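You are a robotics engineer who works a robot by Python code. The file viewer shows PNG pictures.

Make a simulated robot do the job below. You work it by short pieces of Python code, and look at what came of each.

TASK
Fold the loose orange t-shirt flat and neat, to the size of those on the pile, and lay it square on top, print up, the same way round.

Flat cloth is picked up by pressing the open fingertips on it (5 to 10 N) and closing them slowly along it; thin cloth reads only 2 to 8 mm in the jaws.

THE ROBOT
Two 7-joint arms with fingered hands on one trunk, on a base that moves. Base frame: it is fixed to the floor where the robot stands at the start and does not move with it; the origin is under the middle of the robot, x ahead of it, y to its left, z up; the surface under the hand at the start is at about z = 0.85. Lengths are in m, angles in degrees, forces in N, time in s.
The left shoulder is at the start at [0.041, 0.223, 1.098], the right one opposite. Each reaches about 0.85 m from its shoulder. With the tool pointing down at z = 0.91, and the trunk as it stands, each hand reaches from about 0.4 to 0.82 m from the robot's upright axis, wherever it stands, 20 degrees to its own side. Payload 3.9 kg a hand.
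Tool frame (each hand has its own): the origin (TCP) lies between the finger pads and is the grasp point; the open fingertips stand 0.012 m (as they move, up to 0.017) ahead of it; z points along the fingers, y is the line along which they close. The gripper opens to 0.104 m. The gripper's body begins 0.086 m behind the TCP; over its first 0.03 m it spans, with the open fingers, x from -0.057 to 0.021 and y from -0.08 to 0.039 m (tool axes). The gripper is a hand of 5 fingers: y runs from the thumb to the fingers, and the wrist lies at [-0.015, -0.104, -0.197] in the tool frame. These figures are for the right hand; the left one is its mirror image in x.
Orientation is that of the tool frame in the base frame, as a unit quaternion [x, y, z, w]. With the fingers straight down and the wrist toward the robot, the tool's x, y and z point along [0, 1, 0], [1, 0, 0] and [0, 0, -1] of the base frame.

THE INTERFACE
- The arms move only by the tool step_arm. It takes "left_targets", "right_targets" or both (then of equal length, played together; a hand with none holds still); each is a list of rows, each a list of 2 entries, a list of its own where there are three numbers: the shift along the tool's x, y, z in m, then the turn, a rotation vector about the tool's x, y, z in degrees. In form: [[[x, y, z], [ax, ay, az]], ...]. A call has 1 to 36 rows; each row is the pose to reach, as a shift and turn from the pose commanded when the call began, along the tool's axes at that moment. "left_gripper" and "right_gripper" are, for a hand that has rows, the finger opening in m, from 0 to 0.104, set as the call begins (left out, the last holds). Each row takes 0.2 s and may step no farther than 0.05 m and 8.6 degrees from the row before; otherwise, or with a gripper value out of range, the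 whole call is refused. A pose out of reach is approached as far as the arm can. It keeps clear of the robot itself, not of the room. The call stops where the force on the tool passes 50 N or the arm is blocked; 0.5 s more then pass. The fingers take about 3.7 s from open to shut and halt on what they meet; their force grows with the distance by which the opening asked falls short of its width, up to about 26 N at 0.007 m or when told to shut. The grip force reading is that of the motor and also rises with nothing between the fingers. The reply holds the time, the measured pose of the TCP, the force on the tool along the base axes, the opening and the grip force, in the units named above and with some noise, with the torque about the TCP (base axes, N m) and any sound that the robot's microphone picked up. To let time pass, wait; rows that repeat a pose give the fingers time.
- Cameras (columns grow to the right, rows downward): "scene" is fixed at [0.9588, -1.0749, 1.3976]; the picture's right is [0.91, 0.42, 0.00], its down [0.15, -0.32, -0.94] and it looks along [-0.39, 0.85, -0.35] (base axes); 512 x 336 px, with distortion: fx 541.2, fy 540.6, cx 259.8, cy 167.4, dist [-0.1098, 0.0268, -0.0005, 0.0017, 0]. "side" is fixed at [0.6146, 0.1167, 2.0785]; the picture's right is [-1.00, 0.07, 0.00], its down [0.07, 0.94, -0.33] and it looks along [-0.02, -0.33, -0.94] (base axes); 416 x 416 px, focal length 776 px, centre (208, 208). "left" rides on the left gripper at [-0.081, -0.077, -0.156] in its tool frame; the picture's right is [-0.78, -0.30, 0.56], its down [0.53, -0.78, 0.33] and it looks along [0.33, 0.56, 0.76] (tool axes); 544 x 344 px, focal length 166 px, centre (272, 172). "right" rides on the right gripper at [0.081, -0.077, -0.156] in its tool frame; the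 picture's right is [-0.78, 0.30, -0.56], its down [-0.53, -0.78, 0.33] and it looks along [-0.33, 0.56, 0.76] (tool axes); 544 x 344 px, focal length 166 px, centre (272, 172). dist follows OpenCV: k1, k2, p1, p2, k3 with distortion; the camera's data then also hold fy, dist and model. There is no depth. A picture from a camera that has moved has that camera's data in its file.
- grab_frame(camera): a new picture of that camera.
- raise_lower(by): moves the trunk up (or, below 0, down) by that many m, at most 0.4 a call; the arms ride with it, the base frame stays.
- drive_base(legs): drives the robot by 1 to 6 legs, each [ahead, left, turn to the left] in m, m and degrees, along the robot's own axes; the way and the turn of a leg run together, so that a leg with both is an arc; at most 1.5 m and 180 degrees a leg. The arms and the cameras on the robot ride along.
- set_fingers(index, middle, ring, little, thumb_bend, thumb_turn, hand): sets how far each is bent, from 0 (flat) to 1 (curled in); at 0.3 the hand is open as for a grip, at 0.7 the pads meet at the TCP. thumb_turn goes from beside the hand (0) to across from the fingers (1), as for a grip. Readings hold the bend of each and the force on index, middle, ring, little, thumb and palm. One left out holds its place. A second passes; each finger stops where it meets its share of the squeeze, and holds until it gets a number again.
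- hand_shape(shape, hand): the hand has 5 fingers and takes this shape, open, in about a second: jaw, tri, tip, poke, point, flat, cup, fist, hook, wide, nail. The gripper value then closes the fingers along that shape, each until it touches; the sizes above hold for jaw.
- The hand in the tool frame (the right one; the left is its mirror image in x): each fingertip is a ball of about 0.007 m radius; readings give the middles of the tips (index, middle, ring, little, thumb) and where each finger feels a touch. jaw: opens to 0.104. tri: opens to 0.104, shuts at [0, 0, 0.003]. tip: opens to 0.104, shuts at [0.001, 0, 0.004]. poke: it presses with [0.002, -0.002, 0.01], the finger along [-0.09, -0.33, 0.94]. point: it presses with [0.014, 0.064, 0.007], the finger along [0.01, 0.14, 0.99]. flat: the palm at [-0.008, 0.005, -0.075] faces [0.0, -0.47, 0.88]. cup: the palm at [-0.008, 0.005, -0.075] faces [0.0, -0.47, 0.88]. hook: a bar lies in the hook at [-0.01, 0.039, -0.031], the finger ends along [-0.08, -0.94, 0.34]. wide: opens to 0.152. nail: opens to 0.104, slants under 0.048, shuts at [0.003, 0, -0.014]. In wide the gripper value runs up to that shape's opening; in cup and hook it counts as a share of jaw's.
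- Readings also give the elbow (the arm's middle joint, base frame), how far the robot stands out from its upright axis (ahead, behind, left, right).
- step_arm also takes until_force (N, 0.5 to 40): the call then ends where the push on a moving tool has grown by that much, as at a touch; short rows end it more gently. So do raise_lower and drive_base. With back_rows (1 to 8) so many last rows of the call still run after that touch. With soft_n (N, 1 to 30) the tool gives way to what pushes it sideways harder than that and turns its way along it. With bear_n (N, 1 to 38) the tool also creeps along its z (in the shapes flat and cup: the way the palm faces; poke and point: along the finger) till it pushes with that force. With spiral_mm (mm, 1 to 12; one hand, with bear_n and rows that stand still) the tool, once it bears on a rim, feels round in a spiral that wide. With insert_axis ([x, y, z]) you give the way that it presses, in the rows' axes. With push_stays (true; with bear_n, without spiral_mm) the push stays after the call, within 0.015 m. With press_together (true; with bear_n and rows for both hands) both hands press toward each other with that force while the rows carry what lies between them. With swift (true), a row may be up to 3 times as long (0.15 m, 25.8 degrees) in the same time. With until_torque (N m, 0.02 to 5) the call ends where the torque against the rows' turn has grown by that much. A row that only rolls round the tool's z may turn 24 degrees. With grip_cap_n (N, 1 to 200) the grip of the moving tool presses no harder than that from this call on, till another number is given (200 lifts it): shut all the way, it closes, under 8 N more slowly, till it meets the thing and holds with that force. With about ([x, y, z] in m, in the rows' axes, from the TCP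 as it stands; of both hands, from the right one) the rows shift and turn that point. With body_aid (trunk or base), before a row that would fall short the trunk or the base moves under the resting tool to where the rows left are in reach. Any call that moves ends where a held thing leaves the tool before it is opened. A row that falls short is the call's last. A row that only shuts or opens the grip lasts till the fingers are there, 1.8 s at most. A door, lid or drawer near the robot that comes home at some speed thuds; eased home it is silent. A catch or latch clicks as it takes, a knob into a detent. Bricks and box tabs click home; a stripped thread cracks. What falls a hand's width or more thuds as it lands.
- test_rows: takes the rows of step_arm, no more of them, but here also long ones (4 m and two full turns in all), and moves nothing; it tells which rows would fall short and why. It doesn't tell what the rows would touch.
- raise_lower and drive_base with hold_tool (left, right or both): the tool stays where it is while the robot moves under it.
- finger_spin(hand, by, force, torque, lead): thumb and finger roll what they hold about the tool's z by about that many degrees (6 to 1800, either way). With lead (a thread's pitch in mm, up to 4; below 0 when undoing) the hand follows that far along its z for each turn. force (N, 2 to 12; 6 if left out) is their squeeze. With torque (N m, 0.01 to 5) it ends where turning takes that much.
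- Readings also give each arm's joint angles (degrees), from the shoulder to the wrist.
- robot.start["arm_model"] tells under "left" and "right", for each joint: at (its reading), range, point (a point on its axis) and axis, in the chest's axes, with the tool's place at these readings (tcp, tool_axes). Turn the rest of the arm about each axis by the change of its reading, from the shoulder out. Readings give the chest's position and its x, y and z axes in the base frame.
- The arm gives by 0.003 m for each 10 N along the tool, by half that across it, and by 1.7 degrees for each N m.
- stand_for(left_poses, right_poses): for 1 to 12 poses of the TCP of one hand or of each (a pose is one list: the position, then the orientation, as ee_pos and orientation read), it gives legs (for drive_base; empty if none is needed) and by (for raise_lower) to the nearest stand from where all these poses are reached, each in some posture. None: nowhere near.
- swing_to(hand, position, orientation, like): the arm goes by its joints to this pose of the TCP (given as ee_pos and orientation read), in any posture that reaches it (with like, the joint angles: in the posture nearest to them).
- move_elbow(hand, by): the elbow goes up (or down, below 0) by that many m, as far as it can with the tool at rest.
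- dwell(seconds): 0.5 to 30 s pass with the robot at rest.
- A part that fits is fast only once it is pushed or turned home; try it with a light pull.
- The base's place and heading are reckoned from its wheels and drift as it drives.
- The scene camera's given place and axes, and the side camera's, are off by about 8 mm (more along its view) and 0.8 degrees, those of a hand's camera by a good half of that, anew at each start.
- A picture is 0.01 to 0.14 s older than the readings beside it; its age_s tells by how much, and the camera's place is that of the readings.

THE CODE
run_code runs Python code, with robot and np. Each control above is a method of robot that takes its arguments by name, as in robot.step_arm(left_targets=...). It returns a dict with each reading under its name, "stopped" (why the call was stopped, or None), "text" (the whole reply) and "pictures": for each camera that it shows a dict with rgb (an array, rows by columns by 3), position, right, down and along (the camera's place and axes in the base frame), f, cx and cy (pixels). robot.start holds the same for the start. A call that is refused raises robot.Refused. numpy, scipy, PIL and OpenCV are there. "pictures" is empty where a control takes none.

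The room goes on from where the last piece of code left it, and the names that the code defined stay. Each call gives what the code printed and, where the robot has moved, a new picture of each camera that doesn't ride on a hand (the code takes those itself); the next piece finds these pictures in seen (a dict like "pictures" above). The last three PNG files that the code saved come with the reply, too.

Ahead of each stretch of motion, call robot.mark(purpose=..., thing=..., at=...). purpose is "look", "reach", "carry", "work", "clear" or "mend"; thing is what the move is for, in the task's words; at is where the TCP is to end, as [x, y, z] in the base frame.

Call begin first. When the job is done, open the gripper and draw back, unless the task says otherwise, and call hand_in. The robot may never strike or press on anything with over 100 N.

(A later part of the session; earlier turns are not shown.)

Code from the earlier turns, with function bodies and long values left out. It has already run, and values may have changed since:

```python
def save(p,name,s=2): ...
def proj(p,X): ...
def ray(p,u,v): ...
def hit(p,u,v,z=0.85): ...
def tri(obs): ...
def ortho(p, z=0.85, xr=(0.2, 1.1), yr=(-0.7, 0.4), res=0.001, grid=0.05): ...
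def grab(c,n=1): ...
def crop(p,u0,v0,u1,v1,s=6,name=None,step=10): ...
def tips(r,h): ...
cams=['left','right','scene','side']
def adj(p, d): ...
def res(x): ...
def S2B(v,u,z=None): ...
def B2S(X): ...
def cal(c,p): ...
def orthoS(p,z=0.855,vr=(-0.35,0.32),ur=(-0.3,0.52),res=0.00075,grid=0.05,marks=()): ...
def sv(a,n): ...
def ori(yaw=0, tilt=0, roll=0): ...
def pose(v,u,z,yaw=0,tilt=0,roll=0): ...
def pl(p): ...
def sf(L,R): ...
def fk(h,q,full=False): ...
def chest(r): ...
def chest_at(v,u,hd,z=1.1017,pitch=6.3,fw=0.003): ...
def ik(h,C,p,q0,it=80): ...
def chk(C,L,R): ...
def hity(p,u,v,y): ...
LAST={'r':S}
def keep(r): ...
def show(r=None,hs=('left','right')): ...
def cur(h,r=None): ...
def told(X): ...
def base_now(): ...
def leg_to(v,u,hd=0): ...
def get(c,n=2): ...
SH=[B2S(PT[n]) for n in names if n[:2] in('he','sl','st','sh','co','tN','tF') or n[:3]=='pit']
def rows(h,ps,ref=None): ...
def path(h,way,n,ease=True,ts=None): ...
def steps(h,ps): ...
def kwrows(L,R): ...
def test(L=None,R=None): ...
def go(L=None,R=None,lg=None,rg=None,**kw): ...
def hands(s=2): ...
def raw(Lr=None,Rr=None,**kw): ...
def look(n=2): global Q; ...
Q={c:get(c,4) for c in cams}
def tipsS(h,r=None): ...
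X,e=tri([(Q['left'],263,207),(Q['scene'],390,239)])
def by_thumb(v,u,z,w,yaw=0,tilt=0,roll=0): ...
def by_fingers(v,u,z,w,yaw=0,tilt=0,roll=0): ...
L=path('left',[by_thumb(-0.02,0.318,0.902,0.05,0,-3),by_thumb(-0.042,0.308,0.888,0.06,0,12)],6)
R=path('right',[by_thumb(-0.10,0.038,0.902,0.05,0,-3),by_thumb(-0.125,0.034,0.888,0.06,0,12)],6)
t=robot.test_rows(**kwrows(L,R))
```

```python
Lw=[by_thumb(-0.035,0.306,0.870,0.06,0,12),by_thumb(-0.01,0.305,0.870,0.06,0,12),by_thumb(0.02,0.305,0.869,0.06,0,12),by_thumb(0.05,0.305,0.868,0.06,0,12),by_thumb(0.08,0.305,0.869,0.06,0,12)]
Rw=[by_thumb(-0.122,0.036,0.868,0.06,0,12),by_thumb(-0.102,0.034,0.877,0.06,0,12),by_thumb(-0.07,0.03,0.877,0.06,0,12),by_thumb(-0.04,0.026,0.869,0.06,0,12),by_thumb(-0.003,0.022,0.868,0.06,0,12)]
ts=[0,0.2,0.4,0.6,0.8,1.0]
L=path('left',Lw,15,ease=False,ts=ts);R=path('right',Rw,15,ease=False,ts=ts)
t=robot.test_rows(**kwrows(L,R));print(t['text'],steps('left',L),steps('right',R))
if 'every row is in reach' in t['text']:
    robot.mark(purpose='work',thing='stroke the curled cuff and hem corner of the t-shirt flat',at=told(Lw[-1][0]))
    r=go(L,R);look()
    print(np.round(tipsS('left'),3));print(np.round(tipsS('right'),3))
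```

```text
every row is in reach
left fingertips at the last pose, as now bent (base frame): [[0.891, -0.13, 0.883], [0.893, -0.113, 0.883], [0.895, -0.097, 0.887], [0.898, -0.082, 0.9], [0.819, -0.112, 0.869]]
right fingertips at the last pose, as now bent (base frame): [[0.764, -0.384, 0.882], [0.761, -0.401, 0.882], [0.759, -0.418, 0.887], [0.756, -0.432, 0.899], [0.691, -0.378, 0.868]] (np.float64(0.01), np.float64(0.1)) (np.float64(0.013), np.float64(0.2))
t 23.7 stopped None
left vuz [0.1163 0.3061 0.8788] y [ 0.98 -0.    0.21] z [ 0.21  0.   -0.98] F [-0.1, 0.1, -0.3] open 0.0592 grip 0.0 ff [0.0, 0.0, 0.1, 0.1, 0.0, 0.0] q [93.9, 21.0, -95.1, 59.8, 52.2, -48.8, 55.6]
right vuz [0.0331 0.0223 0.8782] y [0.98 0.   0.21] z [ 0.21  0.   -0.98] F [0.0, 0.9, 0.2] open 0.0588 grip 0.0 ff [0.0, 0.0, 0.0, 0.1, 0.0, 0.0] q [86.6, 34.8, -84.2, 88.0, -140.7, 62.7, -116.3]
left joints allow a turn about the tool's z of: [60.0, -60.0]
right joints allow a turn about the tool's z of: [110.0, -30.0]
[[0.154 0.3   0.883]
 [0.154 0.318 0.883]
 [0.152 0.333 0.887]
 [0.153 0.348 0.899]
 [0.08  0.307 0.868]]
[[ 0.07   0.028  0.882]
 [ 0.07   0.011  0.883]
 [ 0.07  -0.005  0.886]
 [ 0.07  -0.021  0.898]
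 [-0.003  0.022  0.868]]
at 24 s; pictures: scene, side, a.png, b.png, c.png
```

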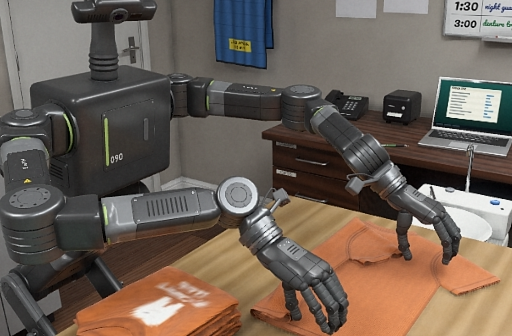

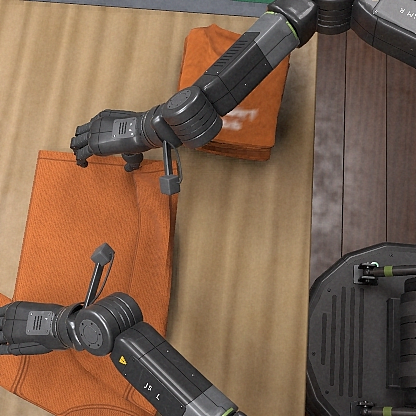

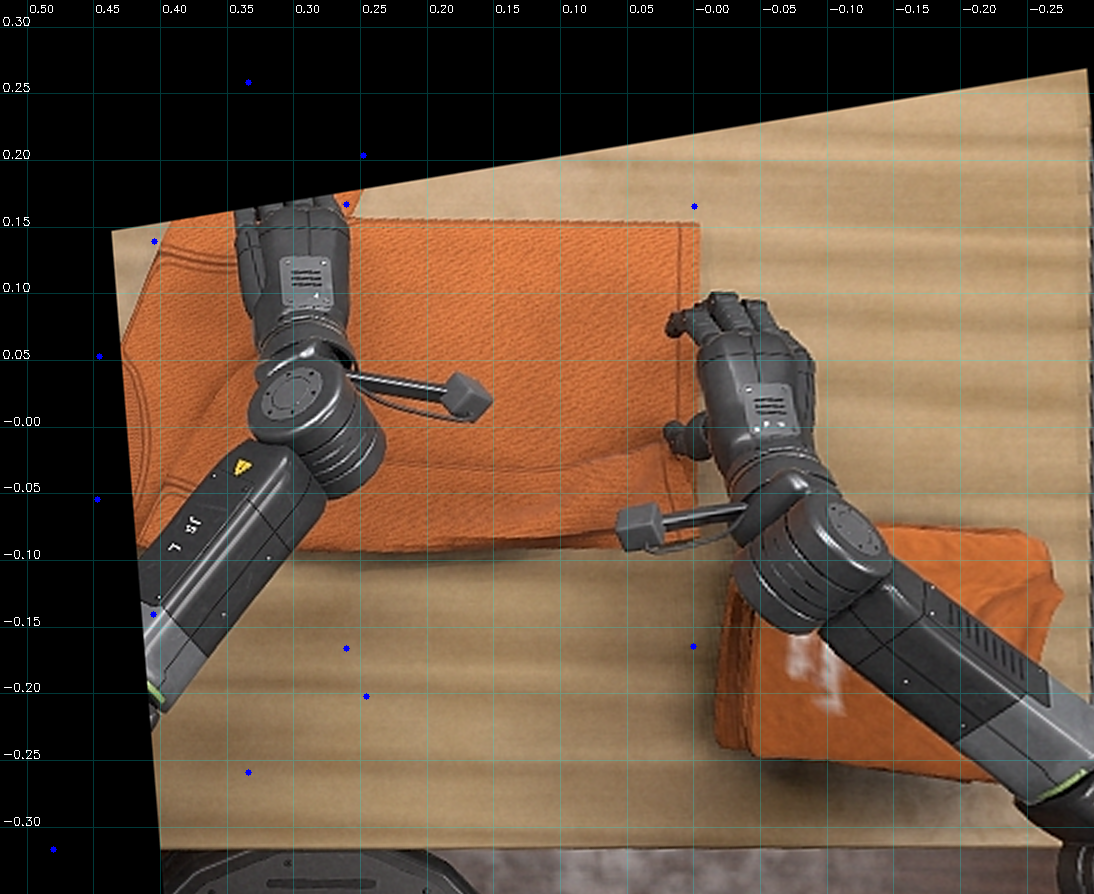

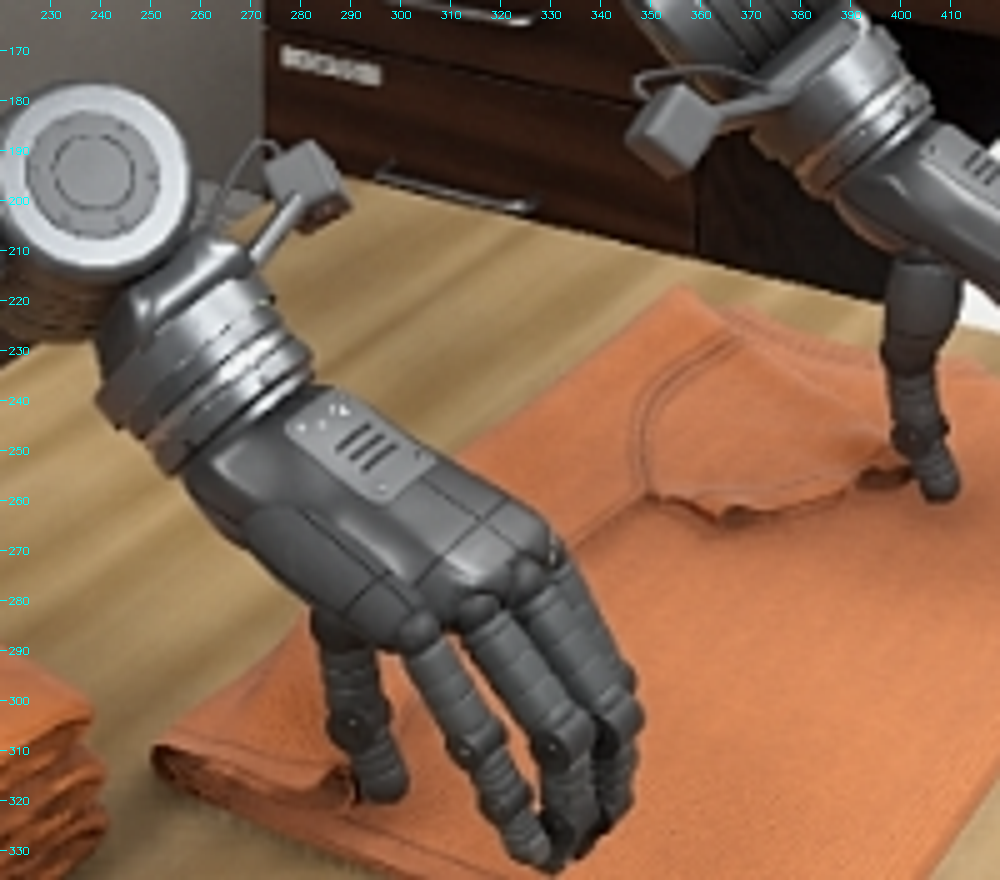

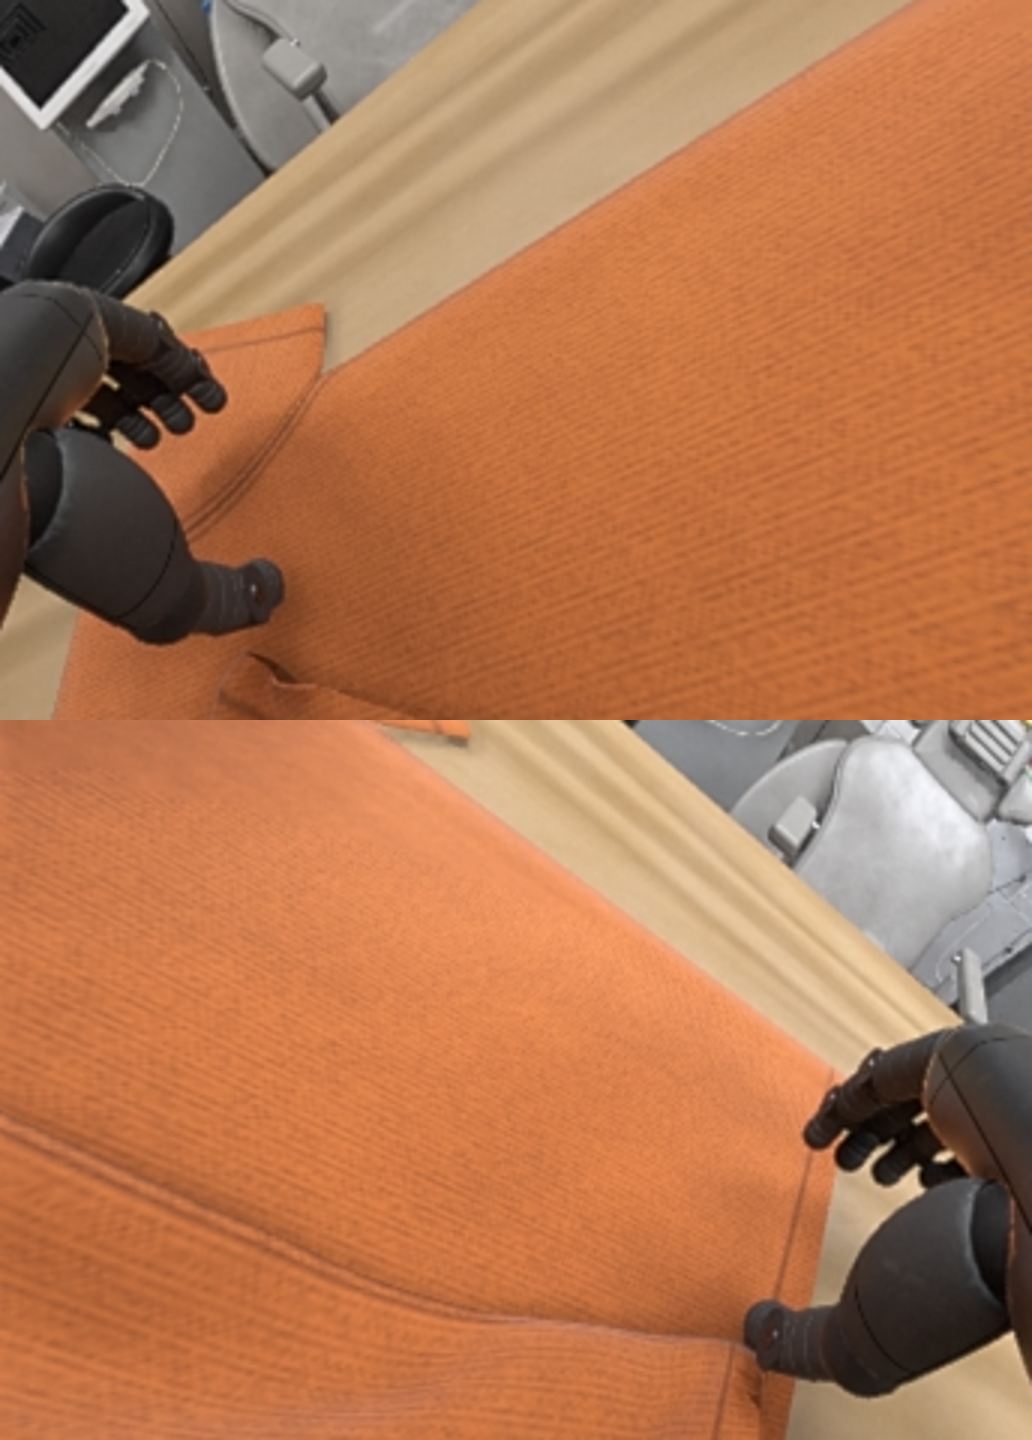

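```python
robot.mark(purpose='reach',thing='far sleeve and hem corner of the loose orange t-shirt',at=told(S2B(0.21,0.318,0.865)))
L=path('left',[pose(0.113,0.316,0.897)],4);R=path('right',[pose(0.03,0.033,0.897)],4)
r=go(L,R,lg=0.031,rg=0.031)
b=B2S(base_now()[0]);print(b)
lg=leg_to(b[0]+0.097,b[1]);print(lg)
r=keep(robot.drive_base(legs=[lg]));show();print(B2S(base_now()[0]),base_now()[1])
Q={c:get(c,3) for c in cams}
sv(orthoS(Q['side'],marks=SH),'a.png')
sv(np.hstack([orthoS(Q['left'],vr=(-0.12,0.3),ur=(-0.03,0.5),res=0.0008,marks=SH),orthoS(Q['right'],vr=(-0.12,0.3),ur=(-0.1,0.43),res=0.0008,marks=SH)]),'b.png')
crop(Q['scene'],220,160,512,336,4,'c.png')
```

```text
t 25.7 stopped None
left vuz [0.1129 0.3158 0.8969] y [1. 0. 0.] z [ 0.  0. -1.] F [0.1, 0.2, -0.1] open 0.0308 grip 0.1 ff [0.1, 0.1, 0.1, 0.1, 0.0, 0.0] q [96.1, 15.2, -90.3, 44.6, 69.6, -58.0, 35.6]
right vuz [0.0294 0.0338 0.8971] y [ 1.  0. -0.] z [-0. -0. -1.] F [0.1, 0.2, -0.1] open 0.032 grip 0.1 ff [0.0, 0.0, 0.0, 0.0, 0.1, 0.0] q [91.4, 29.1, -82.5, 77.9, -123.8, 69.9, -127.6]
left joints allow a turn about the tool's z of: [30.0, -40.0]
right joints allow a turn about the tool's z of: [80.0, -30.0]
[-0.63184048  0.16975112]
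[0.09699985347878827, -0.00020648888523034053, -0.24393694103215854]
t 27.6 stopped None
left vuz [0.2095 0.3132 0.8975] y [1. 0. 0.] z [ 0.  0. -1.] F [-0.1, 0.0, 0.0] open 0.0308 grip 0.1 ff [0.1, 0.0, 0.0, 0.1, 0.1, 0.0] q [96.1, 15.2, -90.3, 44.7, 69.6, -58.1, 35.6]
right vuz [0.1248 0.031  0.8978] y [ 1. -0. -0.] z [-0.   -0.01 -1.  ] F [-0.1, -0.1, -0.2] open 0.032 grip 0.0 ff [0.0, 0.1, 0.0, 0.0, 0.1, 0.1] q [91.5, 29.1, -82.6, 77.9, -123.9, 70.2, -127.6]
[-0.53224575  0.17053173] -9.3
at 28 s; pictures: scene, side, a.png, b.png, c.png
```

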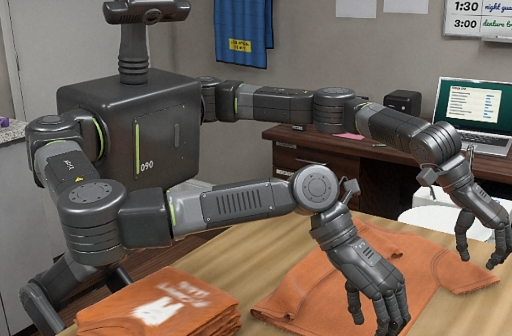

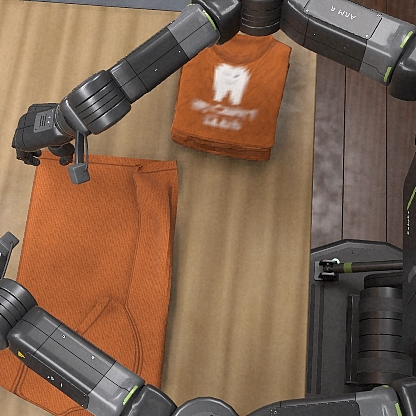

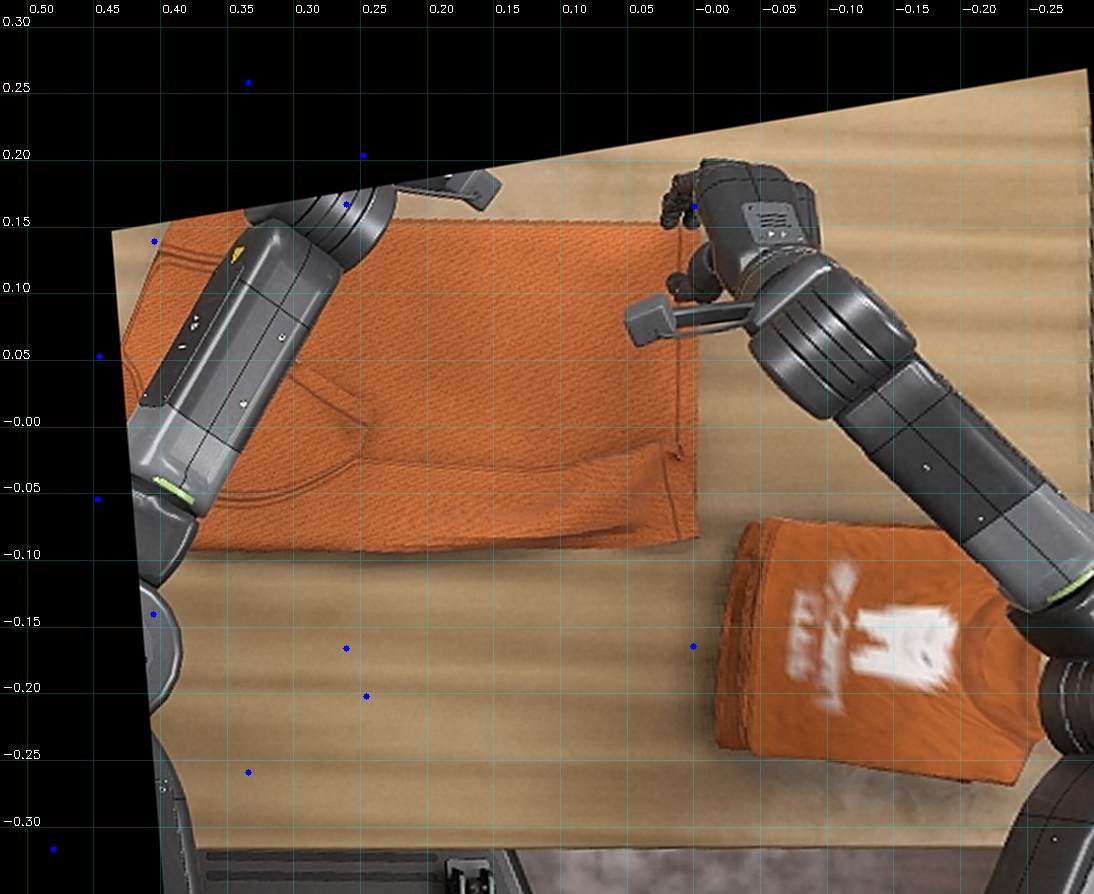

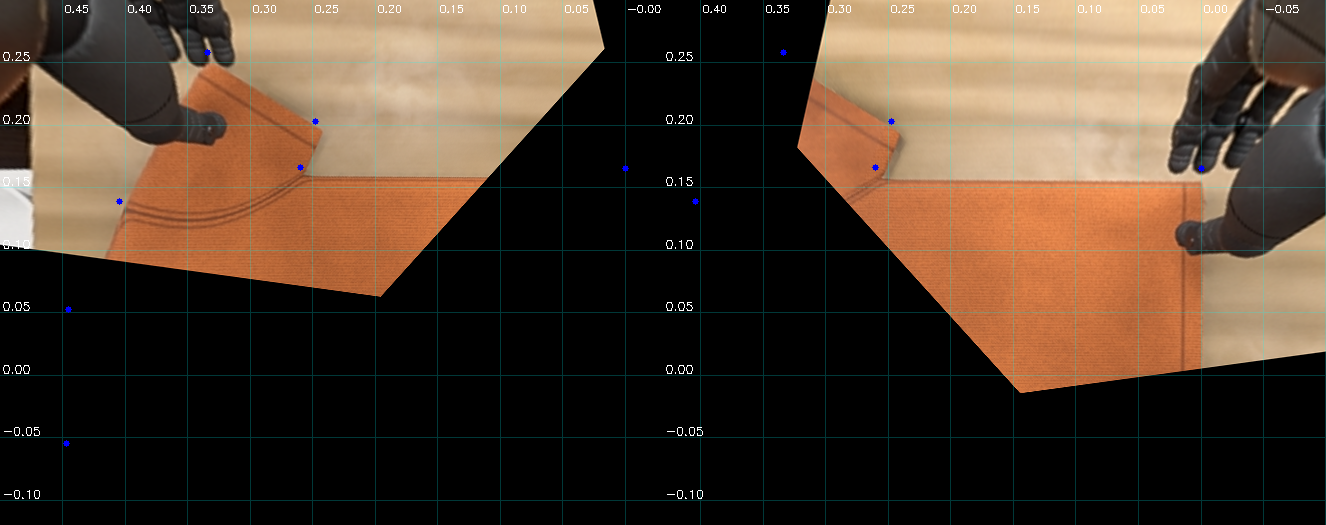

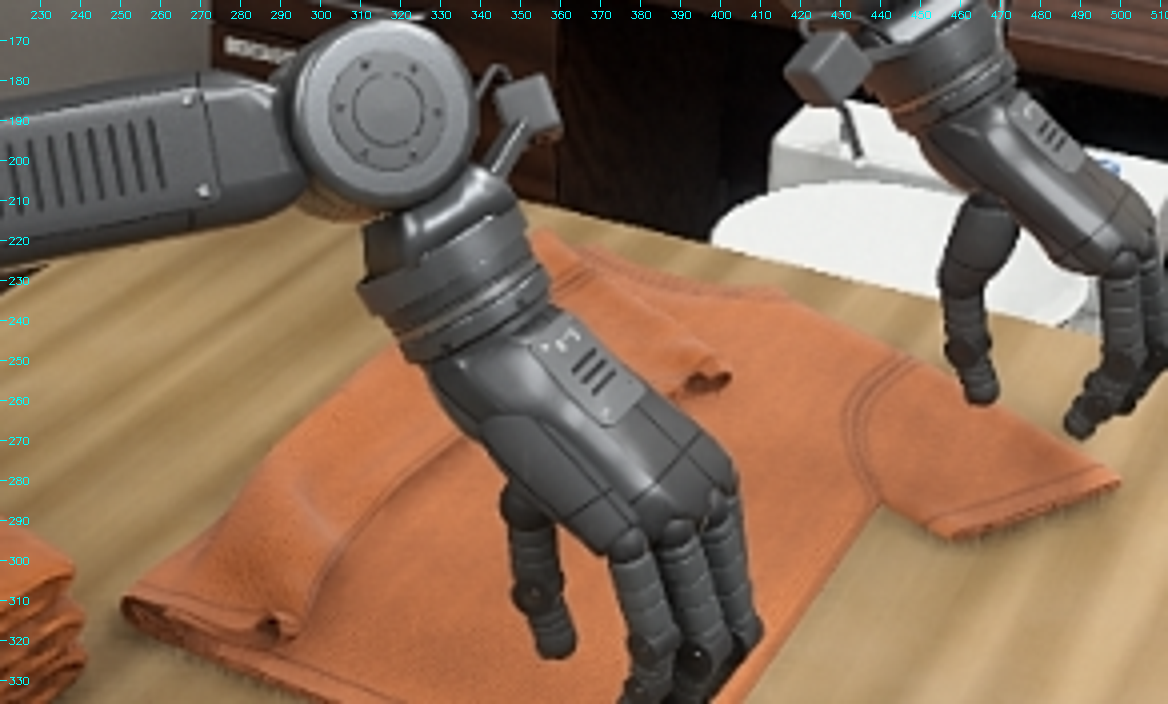

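```python
zs=(0.891,0.884,0.879,0.877,0.877,0.877,0.877,0.877)
L=[pose(0.208,0.318,z) for z in zs];R=[pose(0.124,0.034,z) for z in zs]
r=go(L,R,bear_n=7)
if min(r['left_force'][2],r['right_force'][2])>4.5:
    robot.mark(purpose='work',thing='pinch up the far side of the loose orange t-shirt',at=told(S2B(0.194,0.318,0.863)))
    Lr=[[[0,-min(0.0145,0.0028*(i+1)),0],[0,0,0]] for i in range(8)]
    r=raw(Lr,Lr,left_gripper=0.0,right_gripper=0.0,bear_n=7)
Q={c:get(c,2) for c in cams}
sv(orthoS(Q['side'],marks=SH),'a.png')
crop(Q['scene'],220,160,512,336,4,'b.png')
sv(np.hstack([crop(Q['left'],230,120,380,260,4,step=0),crop(Q['right'],170,120,320,260,4,step=0)]),'c.png')
```

```text
t 29.7 stopped None
left vuz [0.2085 0.318  0.863 ] y [1.   0.   0.01] z [ 0.01 -0.   -1.  ] F [-0.2, 0.8, 8.2] open 0.0316 grip 0.1 ff [0.0, 0.1, 0.0, 0.0, 0.0, 0.1] q [92.6, 15.5, -90.3, 44.3, 67.4, -54.7, 36.4]
right vuz [0.1244 0.0344 0.8627] y [ 1.   -0.    0.01] z [ 0.01  0.   -1.  ] F [-0.9, 0.1, 9.0] open 0.03 grip 0.1 ff [0.1, 0.0, 0.0, 0.0, 0.0, 0.0] q [88.2, 28.7, -83.9, 77.3, -126.7, 66.5, -125.7]
left joints allow a turn about the tool's z of: [30.0, -40.0]
right joints allow a turn about the tool's z of: [90.0, -30.0]
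t 32.0 stopped None
left vuz [0.1935 0.3167 0.8632] y [ 1. -0.  0.] z [ 0. -0. -1.] F [-0.2, -1.3, 6.1] open 0.0 grip 25.7 ff [0.0, 0.1, 0.0, 0.1, 0.0, 0.1] q [92.9, 18.9, -90.9, 52.0, 65.3, -56.3, 41.0]
right vuz [0.1097 0.0354 0.8627] y [1.   0.   0.01] z [ 0.01  0.   -1.  ] F [-0.3, 2.3, 6.2] open 0.0 grip 26.1 ff [0.0, 0.1, 0.1, 0.0, 0.1, 0.1] q [88.0, 30.6, -84.1, 82.0, -127.8, 67.8, -123.2]
at 33 s; pictures: scene, side, a.png, b.png, c.png
```

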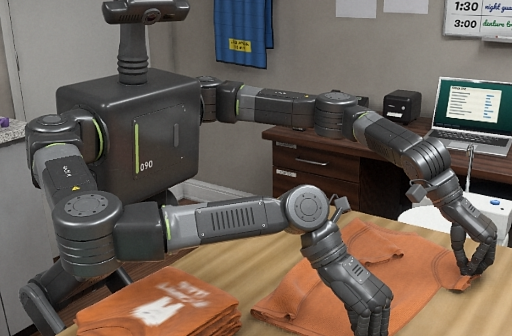

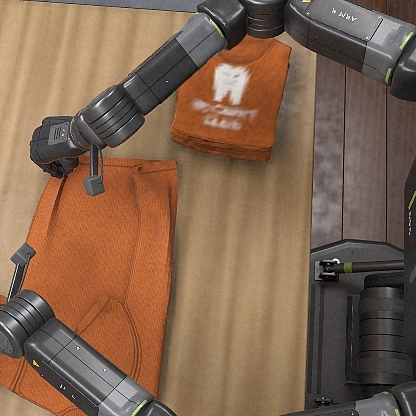

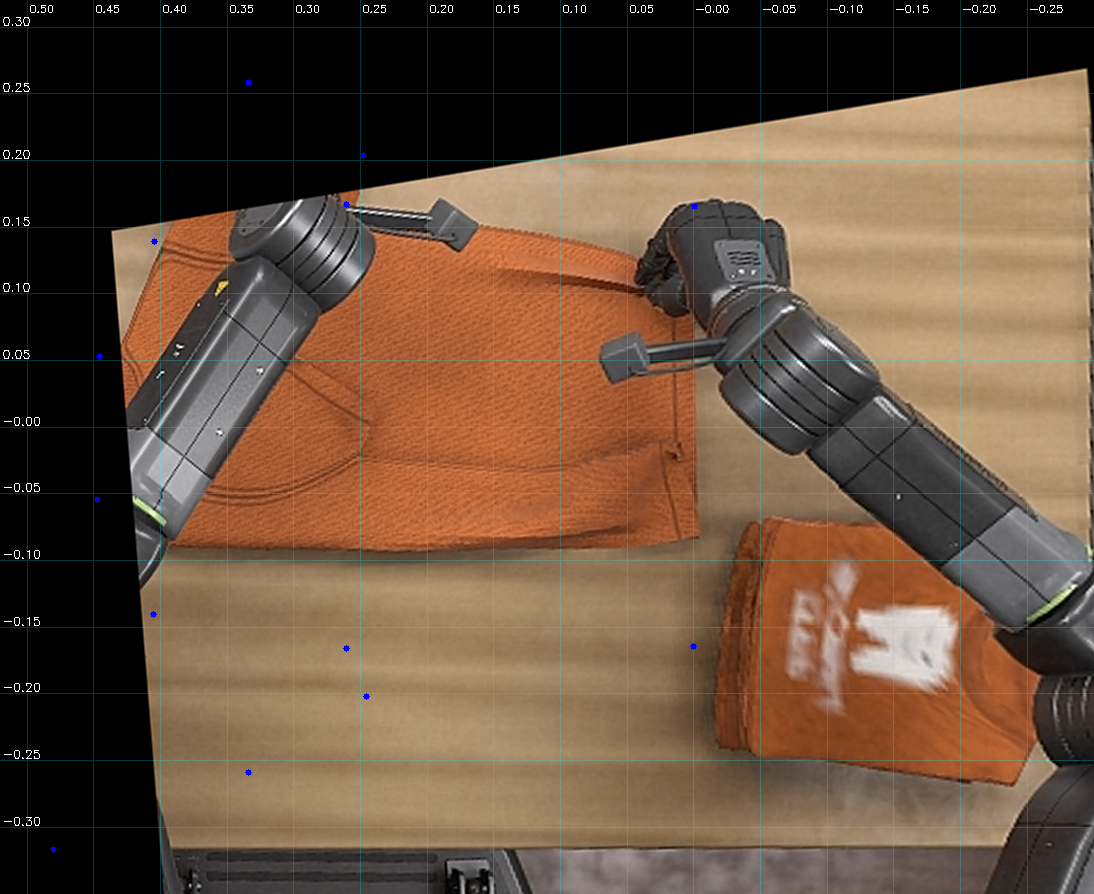

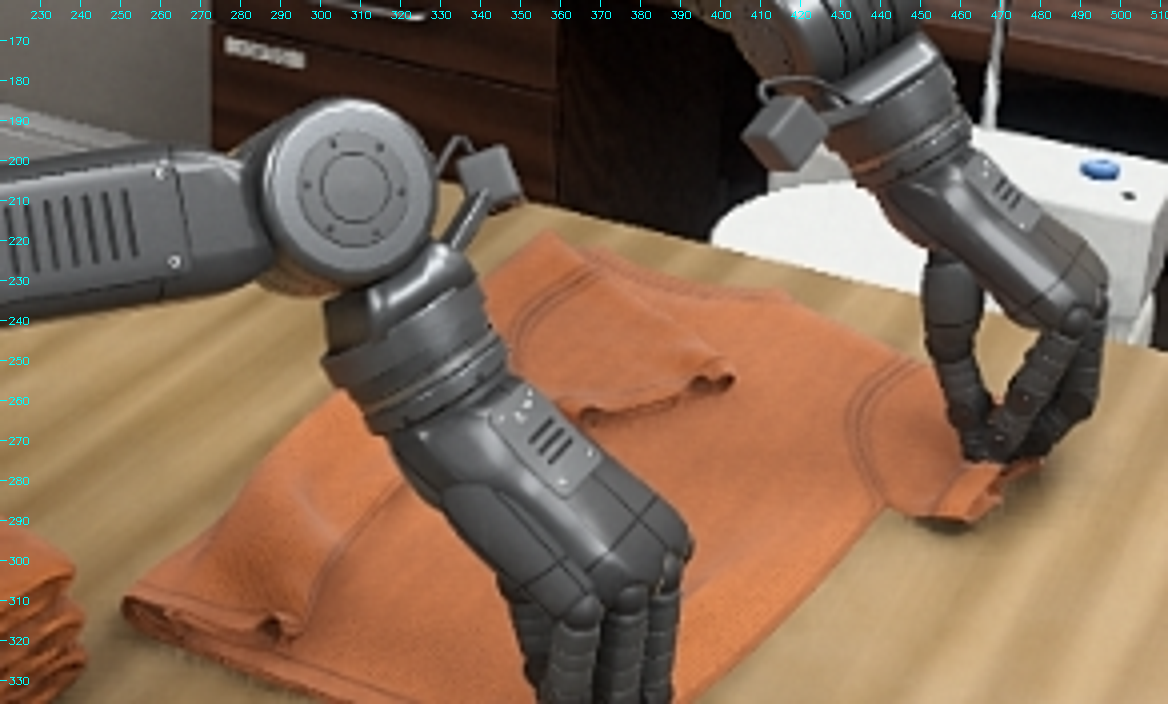

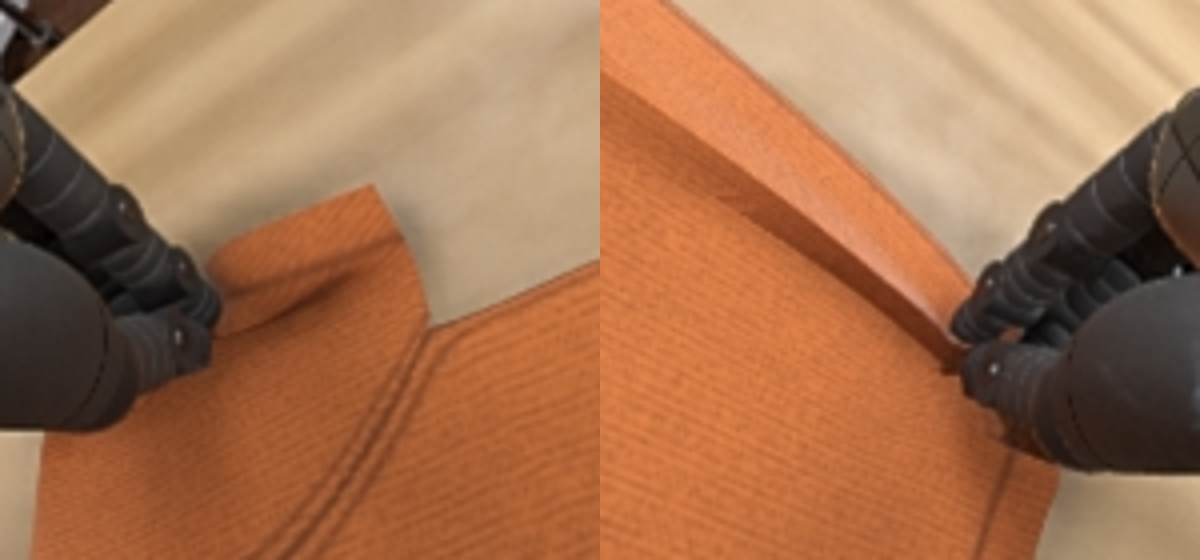

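```python
ts=[0,0.2,0.5,0.75,1]
Lw=[pose(0.177,0.318,0.896,0,3),pose(0.085,0.318,0.963,0,14),pose(0.025,0.318,0.935,0,22),pose(-0.011,0.318,0.885,0,28)]
Rw=[pose(0.105,0.035,0.876,0,3),pose(0.074,0.035,0.901,0,14),pose(0.070,0.035,0.896,0,22),pose(0.073,0.035,0.882,0,28)]
L=path('left',Lw,13,ts=ts);R=path('right',Rw,13,ts=ts)
t=robot.test_rows(**kwrows(L,R));print(t['text'],steps('left',L),steps('right',R))
def look(n=2,lc=(200,40,544,280),rc=(0,40,344,280)):
    global Q
    Q={c:get(c,n) for c in cams}
    sv(orthoS(Q['side'],marks=SH),'a.png')
    crop(Q['scene'],220,160,512,336,4,'b.png')
    sv(np.vstack([crop(Q['left'],*lc,3,step=0),crop(Q['right'],*rc,3,step=0)]),'c.png')
if 'every row is in reach' in t['text']:
    robot.mark(purpose='work',thing='fold the far side of the loose orange t-shirt in',at=told(Lw[-1][0]))
    r=go(L,R);look()
```

```text
every row is in reach
left fingertips at the last pose, as now bent (base frame): [[0.733, -0.092, 0.879], [0.739, -0.075, 0.88], [0.736, -0.058, 0.881], [0.734, -0.043, 0.893], [0.729, -0.083, 0.877]]
right fingertips at the last pose, as now bent (base frame): [[0.775, -0.374, 0.877], [0.771, -0.394, 0.876], [0.764, -0.407, 0.878], [0.757, -0.42, 0.89], [0.764, -0.381, 0.873]] (np.float64(0.04), np.float64(3.5)) (np.float64(0.015), np.float64(3.5))
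t 36.3 stopped None
left vuz [-0.0115  0.3188  0.882 ] y [0.89 0.   0.47] z [ 0.47  0.01 -0.89] F [0.0, -0.4, -0.1] open 0.0 grip 25.9 ff [0.0, 0.1, 0.1, 0.0, 0.0, 0.0] q [88.2, 48.1, -99.8, 127.8, 10.0, -78.9, 94.4]
right vuz [0.073  0.0339 0.8787] y [0.89 0.   0.46] z [ 0.46 -0.   -0.89] F [0.6, 2.0, 0.0] open 0.0 grip 26.1 ff [0.0, 0.0, 0.0, 0.1, 0.0, 0.0] q [102.1, 38.0, -114.5, 109.3, -163.6, 64.2, -77.9]
left joints allow a turn about the tool's z of: [70.0, -80.0]
right joints allow a turn about the tool's z of: [330.0, 0.0]
at 36 s; pictures: scene, side, a.png, b.png, c.png
```

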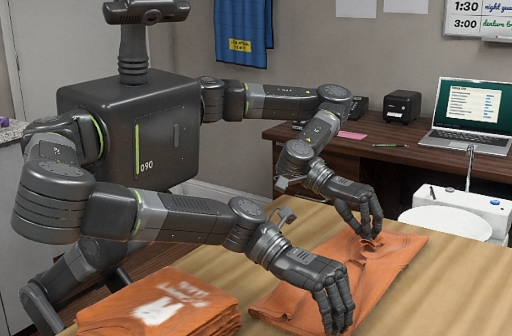

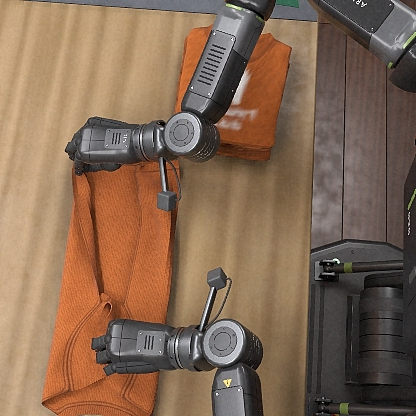

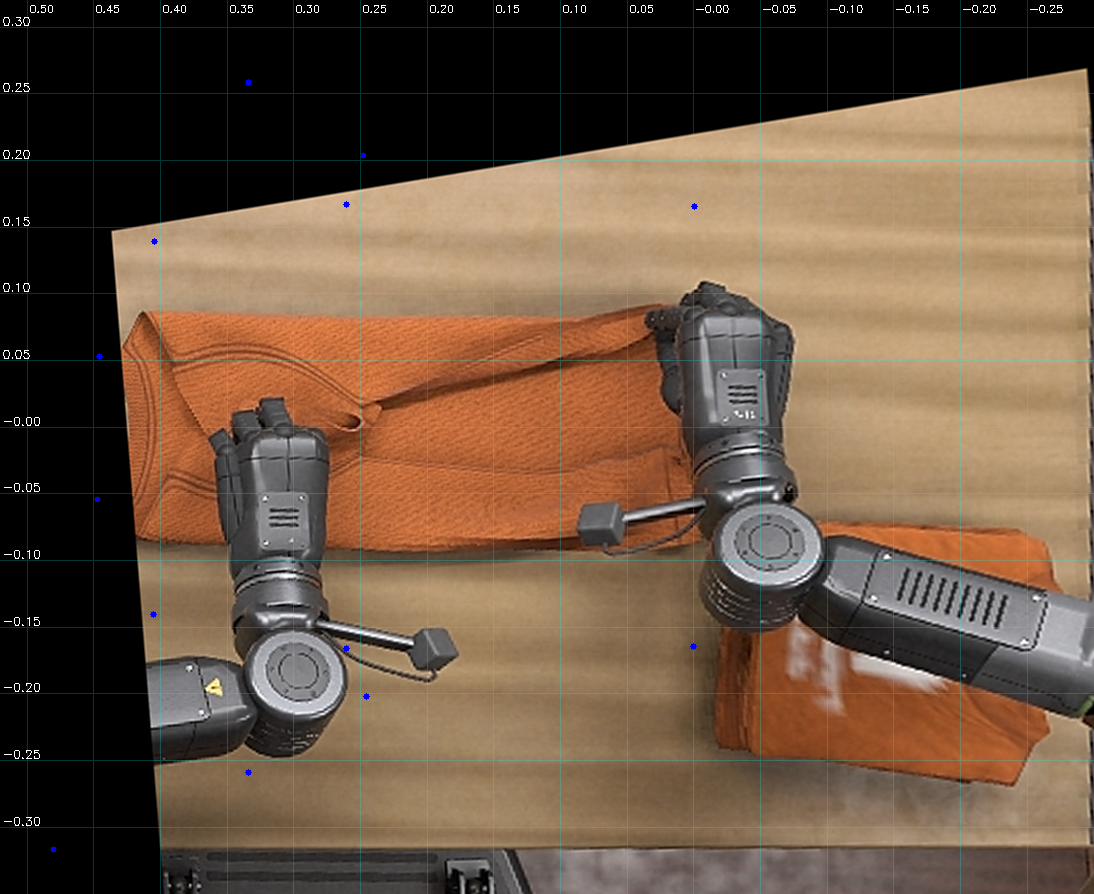

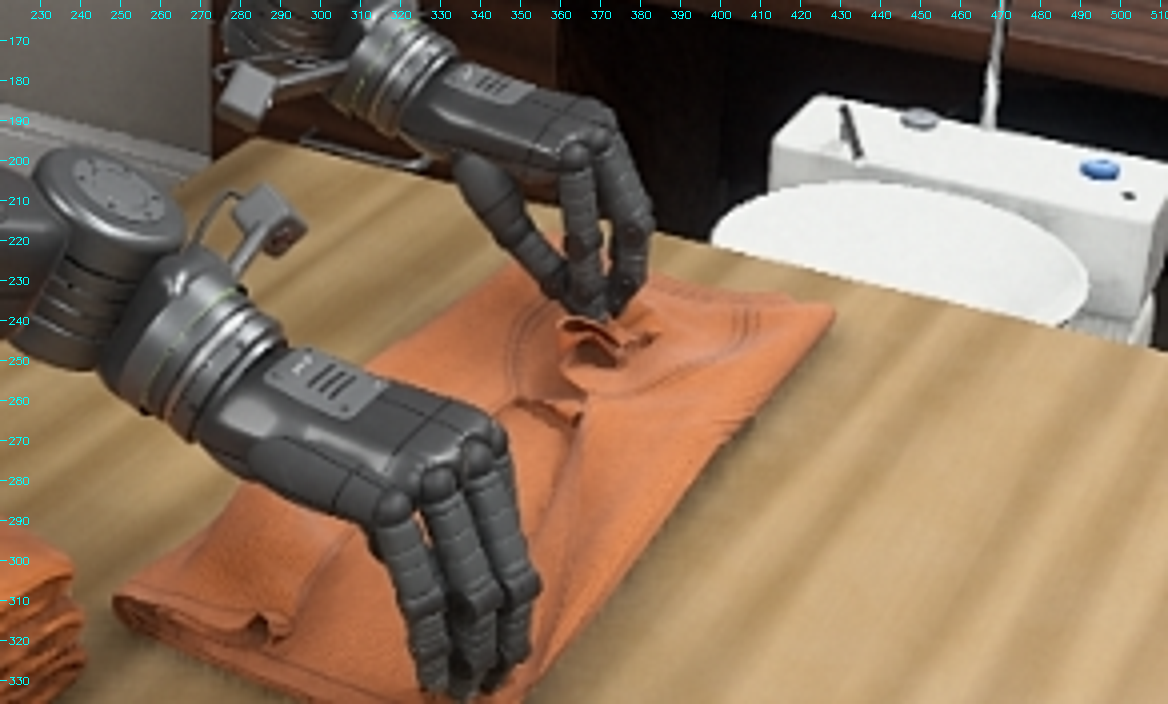

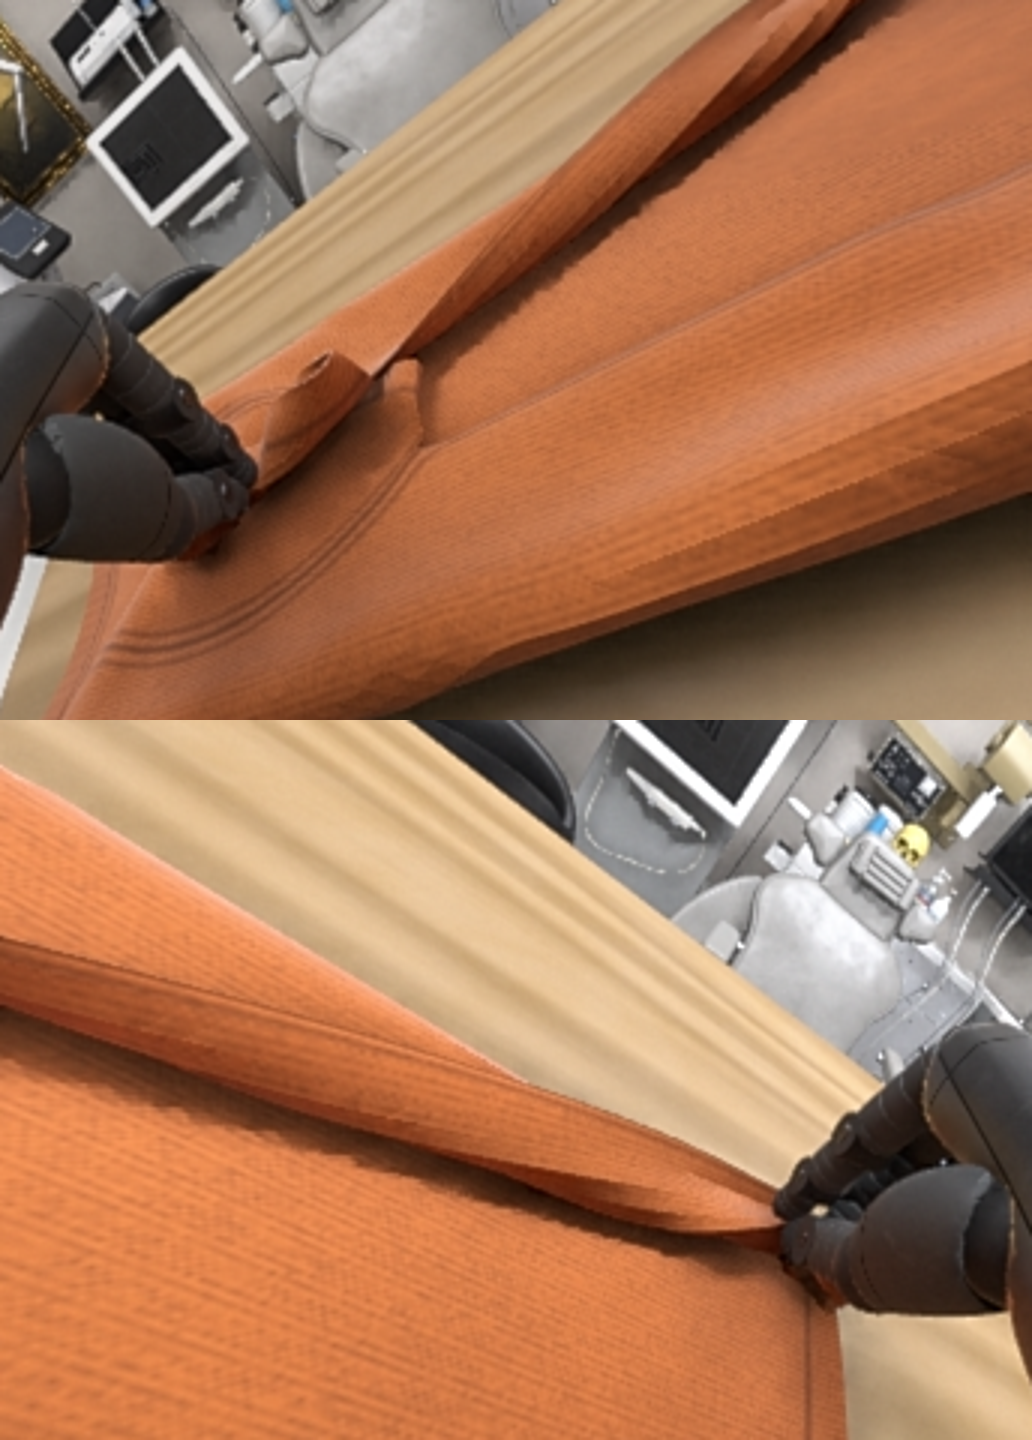

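```python
ts=[0,0.5,1]
Lw=[pose(-0.014,0.318,0.896,0,14),by_fingers(0.045,0.305,0.893,0.06,0,-12)]
Rw=[pose(0.070,0.035,0.893,0,14),by_fingers(0.122,0.04,0.888,0.06,0,-12)]
L=path('left',Lw,10,ease=False,ts=ts);R=path('right',Rw,10,ease=False,ts=ts)
t=robot.test_rows(**kwrows(L,R));print(t['text'],steps('left',L),steps('right',R))
if 'every row is in reach' in t['text']:
    robot.mark(purpose='clear',thing='far side of the loose orange t-shirt',at=told(Lw[-1][0]))
    r=go(L,R,lg=0.06,rg=0.06);look(3)
    print(np.round(tipsS('left'),3));print(np.round(tipsS('right'),3))
```

```text
every row is in reach
left fingertips at the last pose, as now bent (base frame): [[0.749, -0.109, 0.901], [0.755, -0.092, 0.9], [0.754, -0.075, 0.904], [0.76, -0.061, 0.916], [0.746, -0.1, 0.903]]
right fingertips at the last pose, as now bent (base frame): [[0.786, -0.369, 0.895], [0.784, -0.39, 0.895], [0.778, -0.404, 0.899], [0.779, -0.418, 0.911], [0.776, -0.377, 0.898]] (np.float64(0.008), np.float64(5.2)) (np.float64(0.005), np.float64(5.2))
t 39.5 stopped None
left vuz [0.0105 0.3053 0.9042] y [ 0.98 -0.   -0.2 ] z [-0.2  -0.01 -0.98] F [0.1, 0.2, -0.1] open 0.0592 grip 0.0 ff [0.0, 0.0, 0.0, 0.1, 0.0, 0.0] q [99.6, 37.3, -90.6, 98.0, 70.6, -78.6, 63.1]
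right vuz [0.0869 0.0398 0.8991] y [ 0.98 -0.   -0.2 ] z [-0.2  -0.   -0.98] F [-0.2, -0.5, 0.3] open 0.0592 grip 0.0 ff [0.0, 0.1, 0.0, 0.0, 0.1, 0.0] q [109.1, 26.2, -108.4, 76.2, -95.9, 64.3, -126.9]
left joints allow a turn about the tool's z of: [130.0, -120.0]
right joints allow a turn about the tool's z of: [80.0, -30.0]
[[ 0.046  0.3    0.893]
 [ 0.046  0.316  0.894]
 [ 0.047  0.334  0.896]
 [ 0.052  0.349  0.908]
 [-0.028  0.305  0.909]]
[[ 0.122  0.045  0.887]
 [ 0.122  0.029  0.887]
 [ 0.124  0.012  0.891]
 [ 0.128 -0.004  0.904]
 [ 0.049  0.04   0.904]]
at 40 s; pictures: scene, side, a.png, b.png, c.png
```

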